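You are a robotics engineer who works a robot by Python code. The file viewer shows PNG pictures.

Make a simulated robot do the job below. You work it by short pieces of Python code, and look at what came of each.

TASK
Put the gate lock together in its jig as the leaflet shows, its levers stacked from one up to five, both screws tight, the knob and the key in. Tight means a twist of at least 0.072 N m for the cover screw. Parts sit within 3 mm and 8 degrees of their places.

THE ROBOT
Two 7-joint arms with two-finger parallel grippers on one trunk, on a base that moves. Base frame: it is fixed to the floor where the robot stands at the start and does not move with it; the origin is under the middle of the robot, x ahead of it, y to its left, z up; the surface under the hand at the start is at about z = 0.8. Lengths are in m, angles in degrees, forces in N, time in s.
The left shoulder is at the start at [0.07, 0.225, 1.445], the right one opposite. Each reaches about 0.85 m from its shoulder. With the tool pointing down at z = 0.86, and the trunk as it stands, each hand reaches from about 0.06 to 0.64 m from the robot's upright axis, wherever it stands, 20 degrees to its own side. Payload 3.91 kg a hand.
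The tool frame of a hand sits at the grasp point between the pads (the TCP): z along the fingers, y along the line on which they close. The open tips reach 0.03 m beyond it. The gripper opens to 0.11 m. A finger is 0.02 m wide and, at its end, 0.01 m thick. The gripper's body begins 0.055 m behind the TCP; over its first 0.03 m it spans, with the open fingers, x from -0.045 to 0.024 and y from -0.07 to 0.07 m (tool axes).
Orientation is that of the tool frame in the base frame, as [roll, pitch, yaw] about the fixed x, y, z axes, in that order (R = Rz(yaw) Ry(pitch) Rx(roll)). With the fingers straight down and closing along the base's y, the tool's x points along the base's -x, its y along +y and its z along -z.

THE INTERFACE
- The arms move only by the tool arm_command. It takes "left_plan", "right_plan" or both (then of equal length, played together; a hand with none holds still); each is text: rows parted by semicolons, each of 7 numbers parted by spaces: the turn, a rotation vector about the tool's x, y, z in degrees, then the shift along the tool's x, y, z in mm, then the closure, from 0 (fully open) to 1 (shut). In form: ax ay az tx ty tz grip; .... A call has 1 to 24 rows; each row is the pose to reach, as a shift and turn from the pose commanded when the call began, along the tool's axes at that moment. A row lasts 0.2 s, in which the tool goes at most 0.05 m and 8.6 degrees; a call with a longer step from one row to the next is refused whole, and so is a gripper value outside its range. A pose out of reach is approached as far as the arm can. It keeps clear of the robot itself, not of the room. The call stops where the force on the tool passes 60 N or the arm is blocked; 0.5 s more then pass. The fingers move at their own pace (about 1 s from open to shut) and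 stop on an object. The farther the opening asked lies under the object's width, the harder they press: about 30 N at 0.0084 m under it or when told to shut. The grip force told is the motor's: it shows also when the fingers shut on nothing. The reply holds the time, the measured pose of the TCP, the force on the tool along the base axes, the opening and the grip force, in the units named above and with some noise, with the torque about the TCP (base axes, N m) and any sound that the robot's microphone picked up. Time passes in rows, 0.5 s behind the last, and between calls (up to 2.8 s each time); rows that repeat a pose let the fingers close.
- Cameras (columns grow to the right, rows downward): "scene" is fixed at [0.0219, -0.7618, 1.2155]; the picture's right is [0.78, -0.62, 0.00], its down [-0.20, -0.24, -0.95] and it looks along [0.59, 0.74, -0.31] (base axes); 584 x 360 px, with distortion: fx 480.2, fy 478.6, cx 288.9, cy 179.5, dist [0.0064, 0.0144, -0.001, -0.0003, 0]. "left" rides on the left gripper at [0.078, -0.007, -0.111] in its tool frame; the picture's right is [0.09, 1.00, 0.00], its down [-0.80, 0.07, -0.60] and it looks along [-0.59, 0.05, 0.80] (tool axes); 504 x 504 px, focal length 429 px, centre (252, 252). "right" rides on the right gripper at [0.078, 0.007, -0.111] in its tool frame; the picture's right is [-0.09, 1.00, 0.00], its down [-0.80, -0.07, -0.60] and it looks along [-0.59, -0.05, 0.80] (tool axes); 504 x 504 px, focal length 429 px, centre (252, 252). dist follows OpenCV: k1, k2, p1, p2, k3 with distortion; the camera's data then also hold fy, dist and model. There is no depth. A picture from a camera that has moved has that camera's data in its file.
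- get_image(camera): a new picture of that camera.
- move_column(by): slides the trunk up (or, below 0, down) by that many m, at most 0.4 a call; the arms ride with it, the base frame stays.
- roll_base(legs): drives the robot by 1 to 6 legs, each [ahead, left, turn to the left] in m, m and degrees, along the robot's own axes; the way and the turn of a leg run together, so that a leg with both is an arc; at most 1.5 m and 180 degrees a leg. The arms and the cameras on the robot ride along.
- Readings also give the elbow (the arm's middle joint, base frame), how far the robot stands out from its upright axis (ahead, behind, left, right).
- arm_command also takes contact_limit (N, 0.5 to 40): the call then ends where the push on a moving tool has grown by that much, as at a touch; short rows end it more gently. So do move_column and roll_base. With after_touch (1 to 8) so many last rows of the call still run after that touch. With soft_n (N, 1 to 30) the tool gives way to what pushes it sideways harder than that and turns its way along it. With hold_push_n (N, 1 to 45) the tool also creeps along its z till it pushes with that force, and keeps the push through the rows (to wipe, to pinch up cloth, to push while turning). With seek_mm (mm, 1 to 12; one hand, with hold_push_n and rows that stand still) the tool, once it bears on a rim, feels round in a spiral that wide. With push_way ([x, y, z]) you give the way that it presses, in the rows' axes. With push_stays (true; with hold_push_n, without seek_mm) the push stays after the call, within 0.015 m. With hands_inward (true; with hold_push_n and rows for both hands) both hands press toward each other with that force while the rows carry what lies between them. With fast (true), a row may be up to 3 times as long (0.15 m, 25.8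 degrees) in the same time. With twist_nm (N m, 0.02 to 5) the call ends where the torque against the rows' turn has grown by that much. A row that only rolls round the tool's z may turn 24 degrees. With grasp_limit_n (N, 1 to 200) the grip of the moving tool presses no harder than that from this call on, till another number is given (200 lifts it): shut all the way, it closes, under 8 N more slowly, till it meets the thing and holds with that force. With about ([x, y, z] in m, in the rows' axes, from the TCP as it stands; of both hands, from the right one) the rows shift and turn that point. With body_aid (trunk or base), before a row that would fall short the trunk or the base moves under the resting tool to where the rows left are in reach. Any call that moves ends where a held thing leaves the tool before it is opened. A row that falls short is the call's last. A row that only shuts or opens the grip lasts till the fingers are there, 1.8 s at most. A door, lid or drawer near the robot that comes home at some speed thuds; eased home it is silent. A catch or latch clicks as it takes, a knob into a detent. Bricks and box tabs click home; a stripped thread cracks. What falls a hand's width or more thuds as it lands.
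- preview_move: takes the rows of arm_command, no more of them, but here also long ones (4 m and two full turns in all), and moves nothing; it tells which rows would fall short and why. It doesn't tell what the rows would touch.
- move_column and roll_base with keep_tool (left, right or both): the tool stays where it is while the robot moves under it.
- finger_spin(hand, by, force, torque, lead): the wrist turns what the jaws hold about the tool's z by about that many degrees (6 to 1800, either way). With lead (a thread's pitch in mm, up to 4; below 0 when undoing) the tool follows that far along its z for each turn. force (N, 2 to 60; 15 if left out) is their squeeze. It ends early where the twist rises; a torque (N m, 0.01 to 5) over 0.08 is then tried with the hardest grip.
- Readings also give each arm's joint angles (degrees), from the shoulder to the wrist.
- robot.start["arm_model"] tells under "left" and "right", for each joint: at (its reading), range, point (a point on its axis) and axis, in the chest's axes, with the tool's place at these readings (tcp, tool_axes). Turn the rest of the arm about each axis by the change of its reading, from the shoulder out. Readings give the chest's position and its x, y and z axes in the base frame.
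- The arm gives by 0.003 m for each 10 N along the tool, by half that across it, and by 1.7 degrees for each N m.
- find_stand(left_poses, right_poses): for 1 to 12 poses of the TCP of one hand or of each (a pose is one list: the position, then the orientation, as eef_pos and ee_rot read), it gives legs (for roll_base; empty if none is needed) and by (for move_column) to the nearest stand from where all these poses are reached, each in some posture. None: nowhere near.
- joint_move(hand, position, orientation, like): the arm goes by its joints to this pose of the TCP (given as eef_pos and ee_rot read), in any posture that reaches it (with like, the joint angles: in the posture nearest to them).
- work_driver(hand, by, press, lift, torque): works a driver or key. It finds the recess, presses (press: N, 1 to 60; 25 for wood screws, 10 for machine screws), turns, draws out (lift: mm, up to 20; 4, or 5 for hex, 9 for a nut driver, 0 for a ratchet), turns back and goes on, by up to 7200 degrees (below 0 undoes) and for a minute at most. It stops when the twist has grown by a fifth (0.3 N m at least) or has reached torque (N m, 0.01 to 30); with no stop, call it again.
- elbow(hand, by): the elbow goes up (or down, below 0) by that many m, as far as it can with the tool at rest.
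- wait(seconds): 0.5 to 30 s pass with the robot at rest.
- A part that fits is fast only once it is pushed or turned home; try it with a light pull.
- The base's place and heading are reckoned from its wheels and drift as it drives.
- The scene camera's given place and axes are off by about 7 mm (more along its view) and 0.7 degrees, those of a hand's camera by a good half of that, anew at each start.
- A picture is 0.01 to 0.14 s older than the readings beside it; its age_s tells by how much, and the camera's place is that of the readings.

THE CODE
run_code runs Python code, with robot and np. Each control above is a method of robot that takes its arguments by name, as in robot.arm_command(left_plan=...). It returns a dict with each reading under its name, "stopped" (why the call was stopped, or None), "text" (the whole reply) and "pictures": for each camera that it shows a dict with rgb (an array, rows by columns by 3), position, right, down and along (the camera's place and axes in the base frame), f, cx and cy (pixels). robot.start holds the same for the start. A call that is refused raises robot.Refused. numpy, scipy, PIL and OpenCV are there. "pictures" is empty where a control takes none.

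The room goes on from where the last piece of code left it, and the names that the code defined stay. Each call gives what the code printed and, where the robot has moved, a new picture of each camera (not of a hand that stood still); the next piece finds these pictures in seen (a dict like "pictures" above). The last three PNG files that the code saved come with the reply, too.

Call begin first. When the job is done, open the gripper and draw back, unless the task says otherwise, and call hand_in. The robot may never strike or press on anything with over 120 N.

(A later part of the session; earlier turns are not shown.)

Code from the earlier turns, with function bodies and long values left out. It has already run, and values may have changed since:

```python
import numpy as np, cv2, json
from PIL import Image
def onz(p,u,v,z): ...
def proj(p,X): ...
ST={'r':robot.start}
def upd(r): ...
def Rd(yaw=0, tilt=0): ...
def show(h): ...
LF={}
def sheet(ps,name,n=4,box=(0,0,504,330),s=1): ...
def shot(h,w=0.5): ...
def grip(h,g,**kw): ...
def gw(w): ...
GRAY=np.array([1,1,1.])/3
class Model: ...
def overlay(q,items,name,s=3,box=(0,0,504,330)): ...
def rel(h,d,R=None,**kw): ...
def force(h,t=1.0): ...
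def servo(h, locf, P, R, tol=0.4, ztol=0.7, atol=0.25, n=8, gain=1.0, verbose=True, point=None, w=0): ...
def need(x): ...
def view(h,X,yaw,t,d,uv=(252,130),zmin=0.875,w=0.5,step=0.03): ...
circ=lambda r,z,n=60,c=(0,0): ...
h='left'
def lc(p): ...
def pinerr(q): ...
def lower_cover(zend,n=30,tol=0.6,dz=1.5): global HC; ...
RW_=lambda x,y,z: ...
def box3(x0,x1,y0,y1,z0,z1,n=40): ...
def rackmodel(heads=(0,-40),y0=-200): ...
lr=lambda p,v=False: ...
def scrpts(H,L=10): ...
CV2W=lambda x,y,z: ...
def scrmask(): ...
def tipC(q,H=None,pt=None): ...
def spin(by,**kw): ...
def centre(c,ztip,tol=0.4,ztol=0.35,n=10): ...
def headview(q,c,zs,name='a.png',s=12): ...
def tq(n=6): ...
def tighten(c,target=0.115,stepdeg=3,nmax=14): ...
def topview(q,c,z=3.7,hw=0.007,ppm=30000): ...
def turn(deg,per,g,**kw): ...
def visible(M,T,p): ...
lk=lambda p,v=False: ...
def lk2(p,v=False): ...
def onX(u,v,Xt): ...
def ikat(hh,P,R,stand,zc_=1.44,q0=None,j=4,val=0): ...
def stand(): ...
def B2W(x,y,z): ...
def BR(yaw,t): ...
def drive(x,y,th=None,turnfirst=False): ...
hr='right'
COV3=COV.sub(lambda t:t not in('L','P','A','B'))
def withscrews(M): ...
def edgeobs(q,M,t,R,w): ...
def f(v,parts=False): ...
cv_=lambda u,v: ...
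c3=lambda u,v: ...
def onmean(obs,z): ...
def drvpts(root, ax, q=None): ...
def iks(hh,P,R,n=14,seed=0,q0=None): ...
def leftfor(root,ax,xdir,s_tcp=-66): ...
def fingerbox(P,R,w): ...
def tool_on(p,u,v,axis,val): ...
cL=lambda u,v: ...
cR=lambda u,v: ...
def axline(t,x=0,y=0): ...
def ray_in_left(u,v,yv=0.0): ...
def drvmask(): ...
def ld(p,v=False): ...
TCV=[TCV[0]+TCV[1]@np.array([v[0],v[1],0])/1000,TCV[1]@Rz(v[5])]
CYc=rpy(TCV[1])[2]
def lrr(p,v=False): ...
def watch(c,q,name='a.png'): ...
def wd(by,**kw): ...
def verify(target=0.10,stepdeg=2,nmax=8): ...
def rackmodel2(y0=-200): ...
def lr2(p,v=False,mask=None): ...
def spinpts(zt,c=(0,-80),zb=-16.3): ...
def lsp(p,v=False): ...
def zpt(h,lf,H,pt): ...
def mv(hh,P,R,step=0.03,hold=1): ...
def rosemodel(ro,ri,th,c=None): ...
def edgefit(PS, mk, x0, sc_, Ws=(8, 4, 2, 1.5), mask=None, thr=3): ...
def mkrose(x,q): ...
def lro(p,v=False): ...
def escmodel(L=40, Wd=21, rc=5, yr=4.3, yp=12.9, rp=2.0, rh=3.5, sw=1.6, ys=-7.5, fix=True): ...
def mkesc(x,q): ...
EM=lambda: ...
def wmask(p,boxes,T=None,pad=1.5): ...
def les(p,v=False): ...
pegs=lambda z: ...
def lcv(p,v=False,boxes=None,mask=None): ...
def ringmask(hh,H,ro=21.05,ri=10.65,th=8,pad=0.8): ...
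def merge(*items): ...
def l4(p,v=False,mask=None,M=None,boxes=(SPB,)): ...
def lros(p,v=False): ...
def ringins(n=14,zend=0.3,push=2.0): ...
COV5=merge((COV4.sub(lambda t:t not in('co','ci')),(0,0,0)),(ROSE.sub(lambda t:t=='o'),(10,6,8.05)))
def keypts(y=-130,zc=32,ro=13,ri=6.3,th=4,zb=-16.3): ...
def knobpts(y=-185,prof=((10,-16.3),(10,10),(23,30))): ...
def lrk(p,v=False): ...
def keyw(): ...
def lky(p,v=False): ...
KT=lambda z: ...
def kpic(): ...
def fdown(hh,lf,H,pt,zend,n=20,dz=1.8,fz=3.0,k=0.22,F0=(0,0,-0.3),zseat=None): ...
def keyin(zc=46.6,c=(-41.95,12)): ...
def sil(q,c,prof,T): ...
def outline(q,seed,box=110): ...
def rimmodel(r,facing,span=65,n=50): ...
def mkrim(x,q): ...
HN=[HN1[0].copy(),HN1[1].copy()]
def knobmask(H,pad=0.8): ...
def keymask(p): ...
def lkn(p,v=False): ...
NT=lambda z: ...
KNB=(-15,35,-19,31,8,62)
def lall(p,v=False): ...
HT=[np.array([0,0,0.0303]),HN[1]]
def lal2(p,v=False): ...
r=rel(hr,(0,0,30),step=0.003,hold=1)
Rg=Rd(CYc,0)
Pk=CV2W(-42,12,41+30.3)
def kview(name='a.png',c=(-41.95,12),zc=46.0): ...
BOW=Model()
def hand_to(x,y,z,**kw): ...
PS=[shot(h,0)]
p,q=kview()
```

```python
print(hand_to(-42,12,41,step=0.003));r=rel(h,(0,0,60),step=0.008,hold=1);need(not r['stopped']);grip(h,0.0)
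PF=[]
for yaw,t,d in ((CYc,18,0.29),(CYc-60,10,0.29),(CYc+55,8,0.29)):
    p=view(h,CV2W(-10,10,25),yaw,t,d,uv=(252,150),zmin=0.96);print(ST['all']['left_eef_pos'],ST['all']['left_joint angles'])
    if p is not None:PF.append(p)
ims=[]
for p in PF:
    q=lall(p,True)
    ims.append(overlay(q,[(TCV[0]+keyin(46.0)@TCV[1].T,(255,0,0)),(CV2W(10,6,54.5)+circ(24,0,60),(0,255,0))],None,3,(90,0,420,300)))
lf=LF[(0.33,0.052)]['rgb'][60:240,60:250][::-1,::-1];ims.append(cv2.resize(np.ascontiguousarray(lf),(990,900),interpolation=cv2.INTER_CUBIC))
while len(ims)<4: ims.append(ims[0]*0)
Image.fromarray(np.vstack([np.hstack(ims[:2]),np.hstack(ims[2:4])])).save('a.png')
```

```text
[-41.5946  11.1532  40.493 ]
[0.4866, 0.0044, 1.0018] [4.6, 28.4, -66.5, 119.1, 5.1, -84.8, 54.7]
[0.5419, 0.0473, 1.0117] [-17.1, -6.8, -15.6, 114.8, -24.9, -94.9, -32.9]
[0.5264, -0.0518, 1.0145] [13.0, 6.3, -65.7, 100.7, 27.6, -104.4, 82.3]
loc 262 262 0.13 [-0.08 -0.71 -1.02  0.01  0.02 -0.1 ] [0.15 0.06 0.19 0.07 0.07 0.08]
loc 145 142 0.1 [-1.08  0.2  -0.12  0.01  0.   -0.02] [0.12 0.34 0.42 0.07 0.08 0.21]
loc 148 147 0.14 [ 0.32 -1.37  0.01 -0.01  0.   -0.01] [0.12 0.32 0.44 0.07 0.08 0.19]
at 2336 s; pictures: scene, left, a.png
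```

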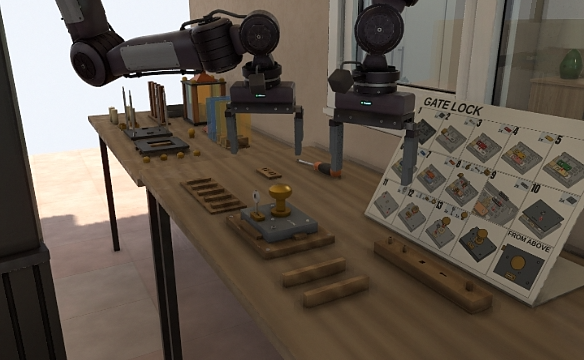

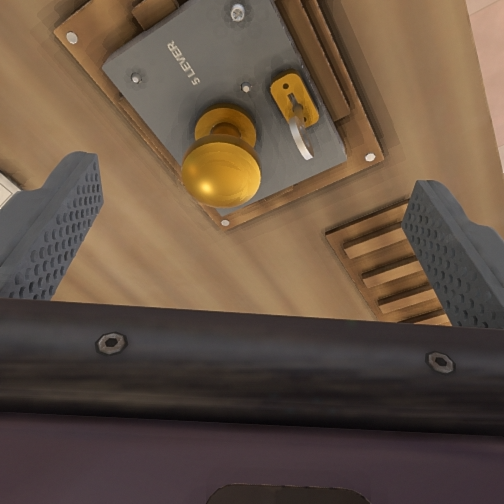

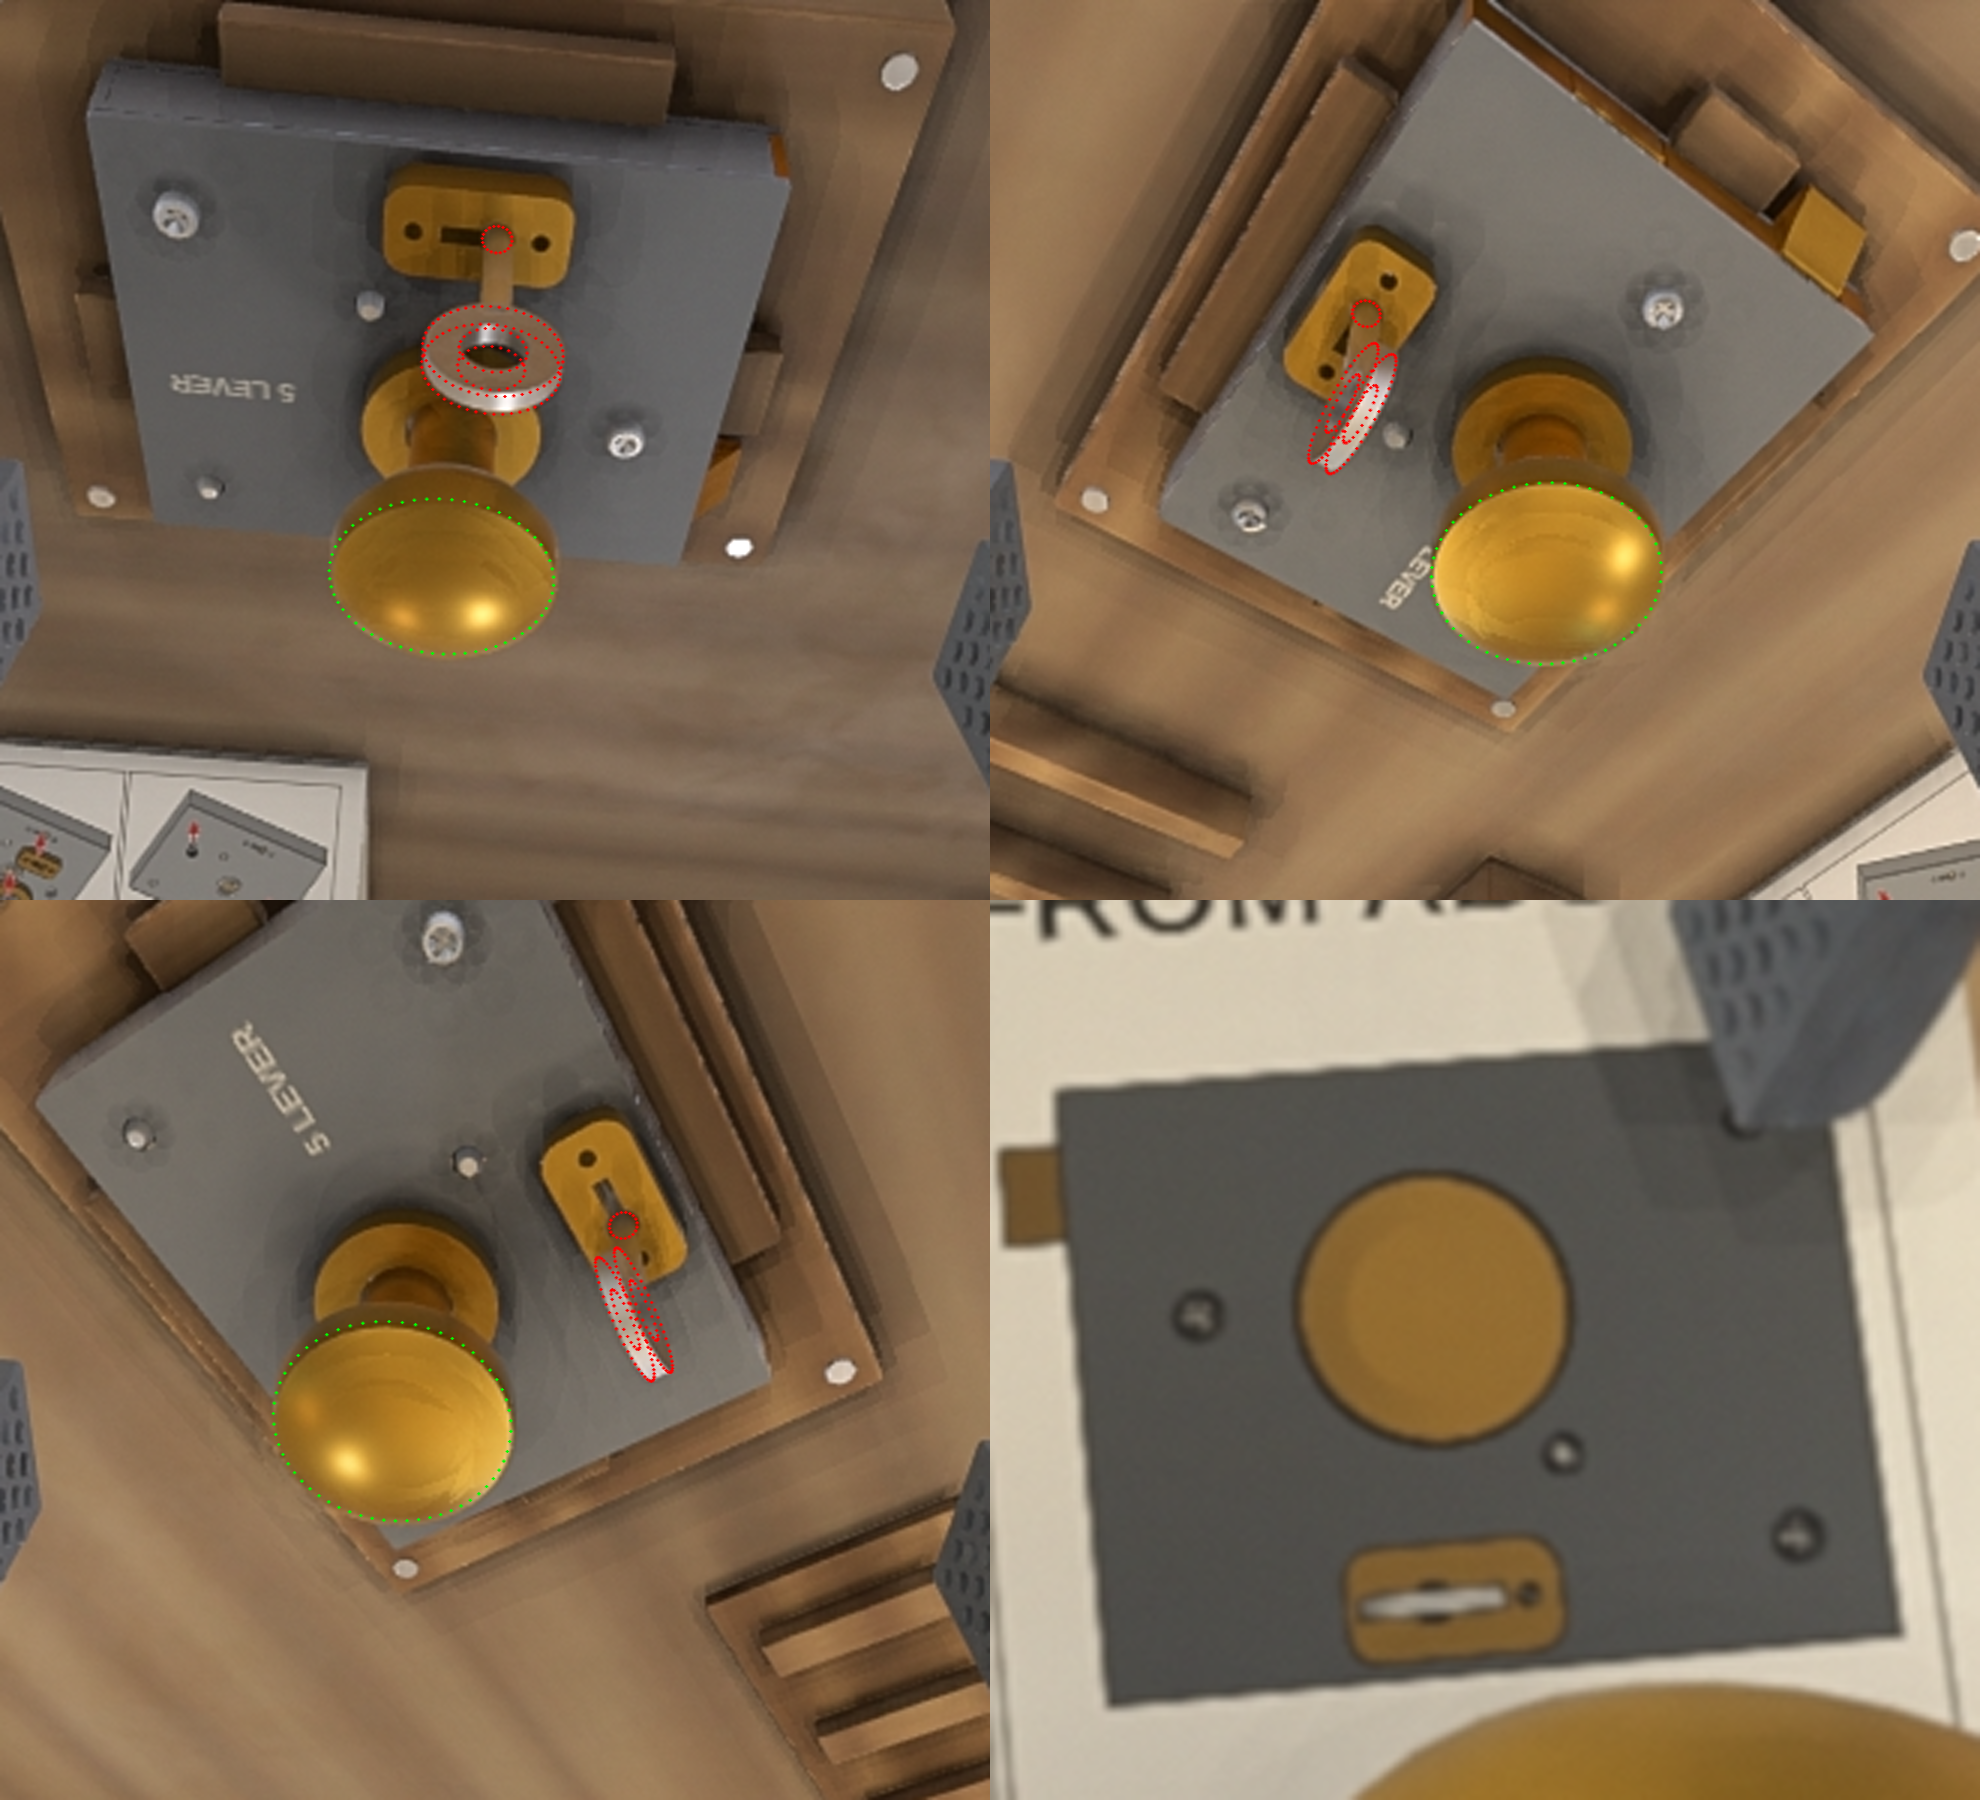

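```python
q=lall(PF[1])
for u,v in ((1810,185),(1868,230),(1842,294),(1783,248)):
    uu=(u-990+.5)/3-.5+90;vv=(v+.5)/3-.5
    print([np.round(TCV[1].T@(onz(q,uu,vv,0.8379+z/1000)-TCV[0])*1000,1) for z in(-2.5,-14)])
print(COV3.X[COV3.tag=='edge'].min(0)*1000,COV3.X[COV3.tag=='edge'].max(0)*1000)
mv(h,np.array([0.54,0.22,1.06]),Rd(10,12),step=0.03)
mv(hr,np.array([0.52,-0.29,1.07]),Rd(15,5),step=0.03)
upd(robot.wait(seconds=5));show(h);show(hr)
s0=robot.start['pictures']['scene']['rgb'];s1=robot.get_image(camera='scene')
s1=s1['pictures']['scene']['rgb'] if 'pictures' in s1 else s1['rgb']
Image.fromarray(cv2.resize(np.vstack([s0[40:],s1[40:]]),None,fx=3,fy=3,interpolation=cv2.INTER_CUBIC)).save('a.png')
```

```text
[array([20.2, 84.4, -2.5]), array([ 25.2,  82.1, -14. ])]
[array([37. , 84.8, -2.5]), array([ 42.7,  82.5, -14. ])]
[array([43.2, 71.7, -2.5]), array([ 49.1,  68.8, -14. ])]
[array([25.2, 71.6, -2.5]), array([ 30.4,  68.7, -14. ])]
[-55. -70.   0.] [55. 70.  0.]
left [0.5412, 0.221, 1.0602] [-24.2, 12.4, -10.4, 131.9, 23.3, -94.7, 2.5] [-0.5, -0.2, 0.2]
right [0.5212, -0.2897, 1.0672] [73.7, 78.5, -98.2, 128.1, -68.0, -19.7, 120.7] [-0.1, 0.1, 0.3]
left pos [0.5411, 0.2209, 1.0607] rot [-179.7, 12.3, -169.8] F [0.5, -0.8, 0.1] T [0.01, 0.02, 0.01] w 0.1099 gf 0.0 t 2344.6
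right pos [0.5216, -0.2907, 1.0697] rot [179.9, 4.8, -165.2] F [0.6, 0.2, -0.5] T [0.02, 0.0, 0.03] w 0.1101 gf 0.1 t 2344.6
at 2345 s; pictures: scene, right, left, a.png
```

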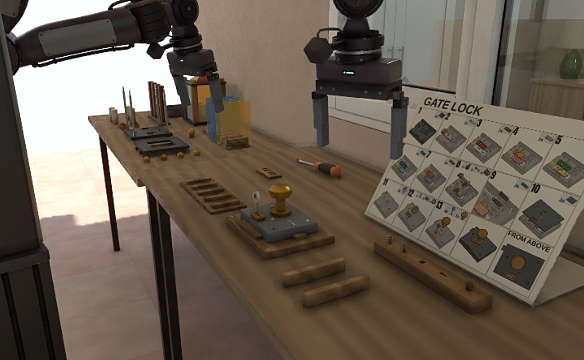

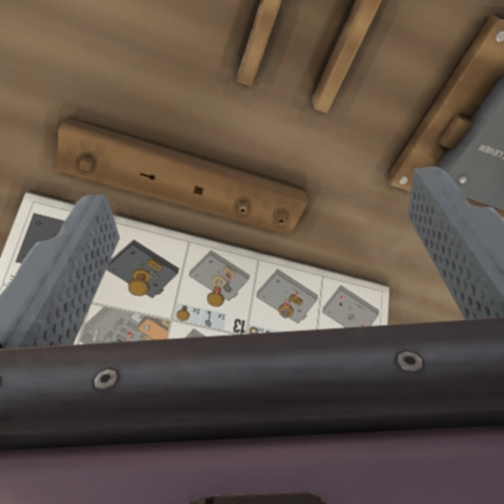

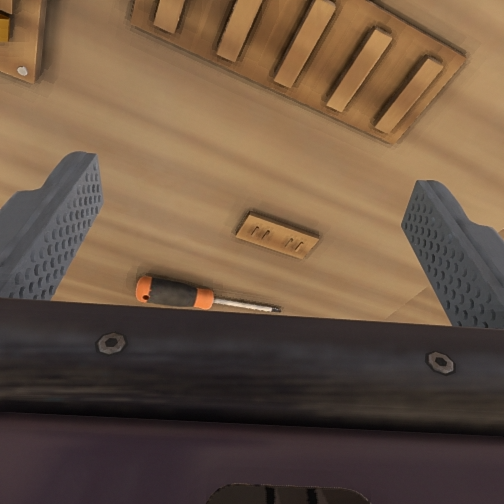

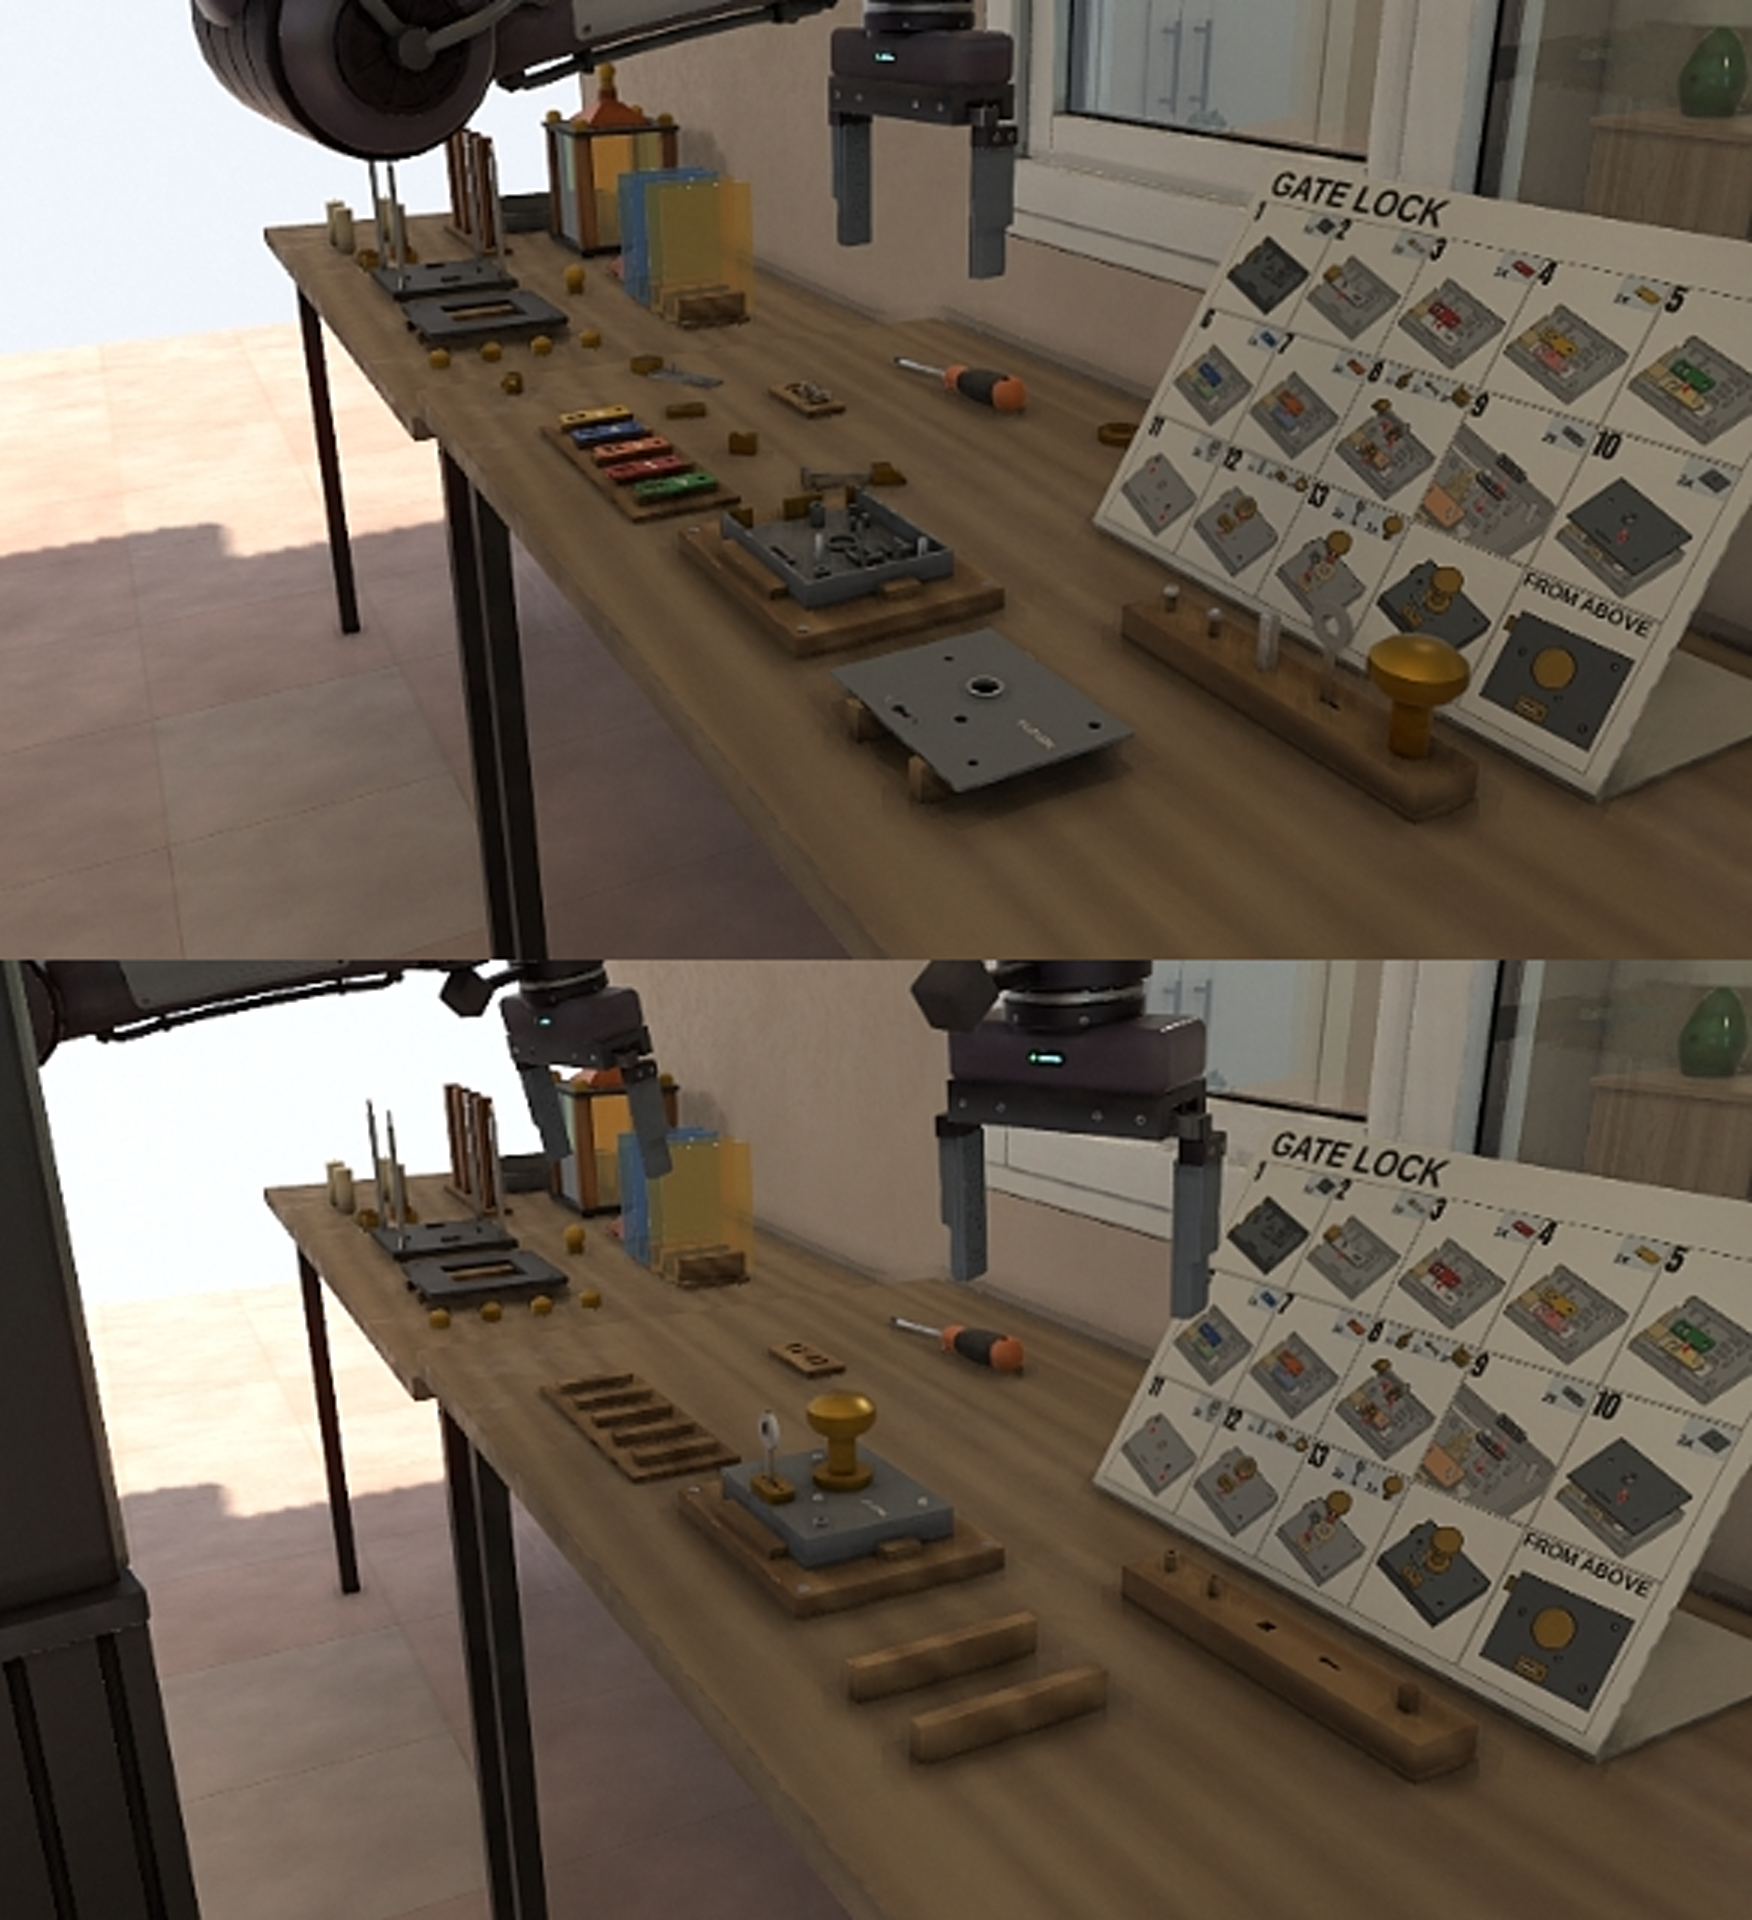

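Request:
hand_in()

```text
Handed in.
```

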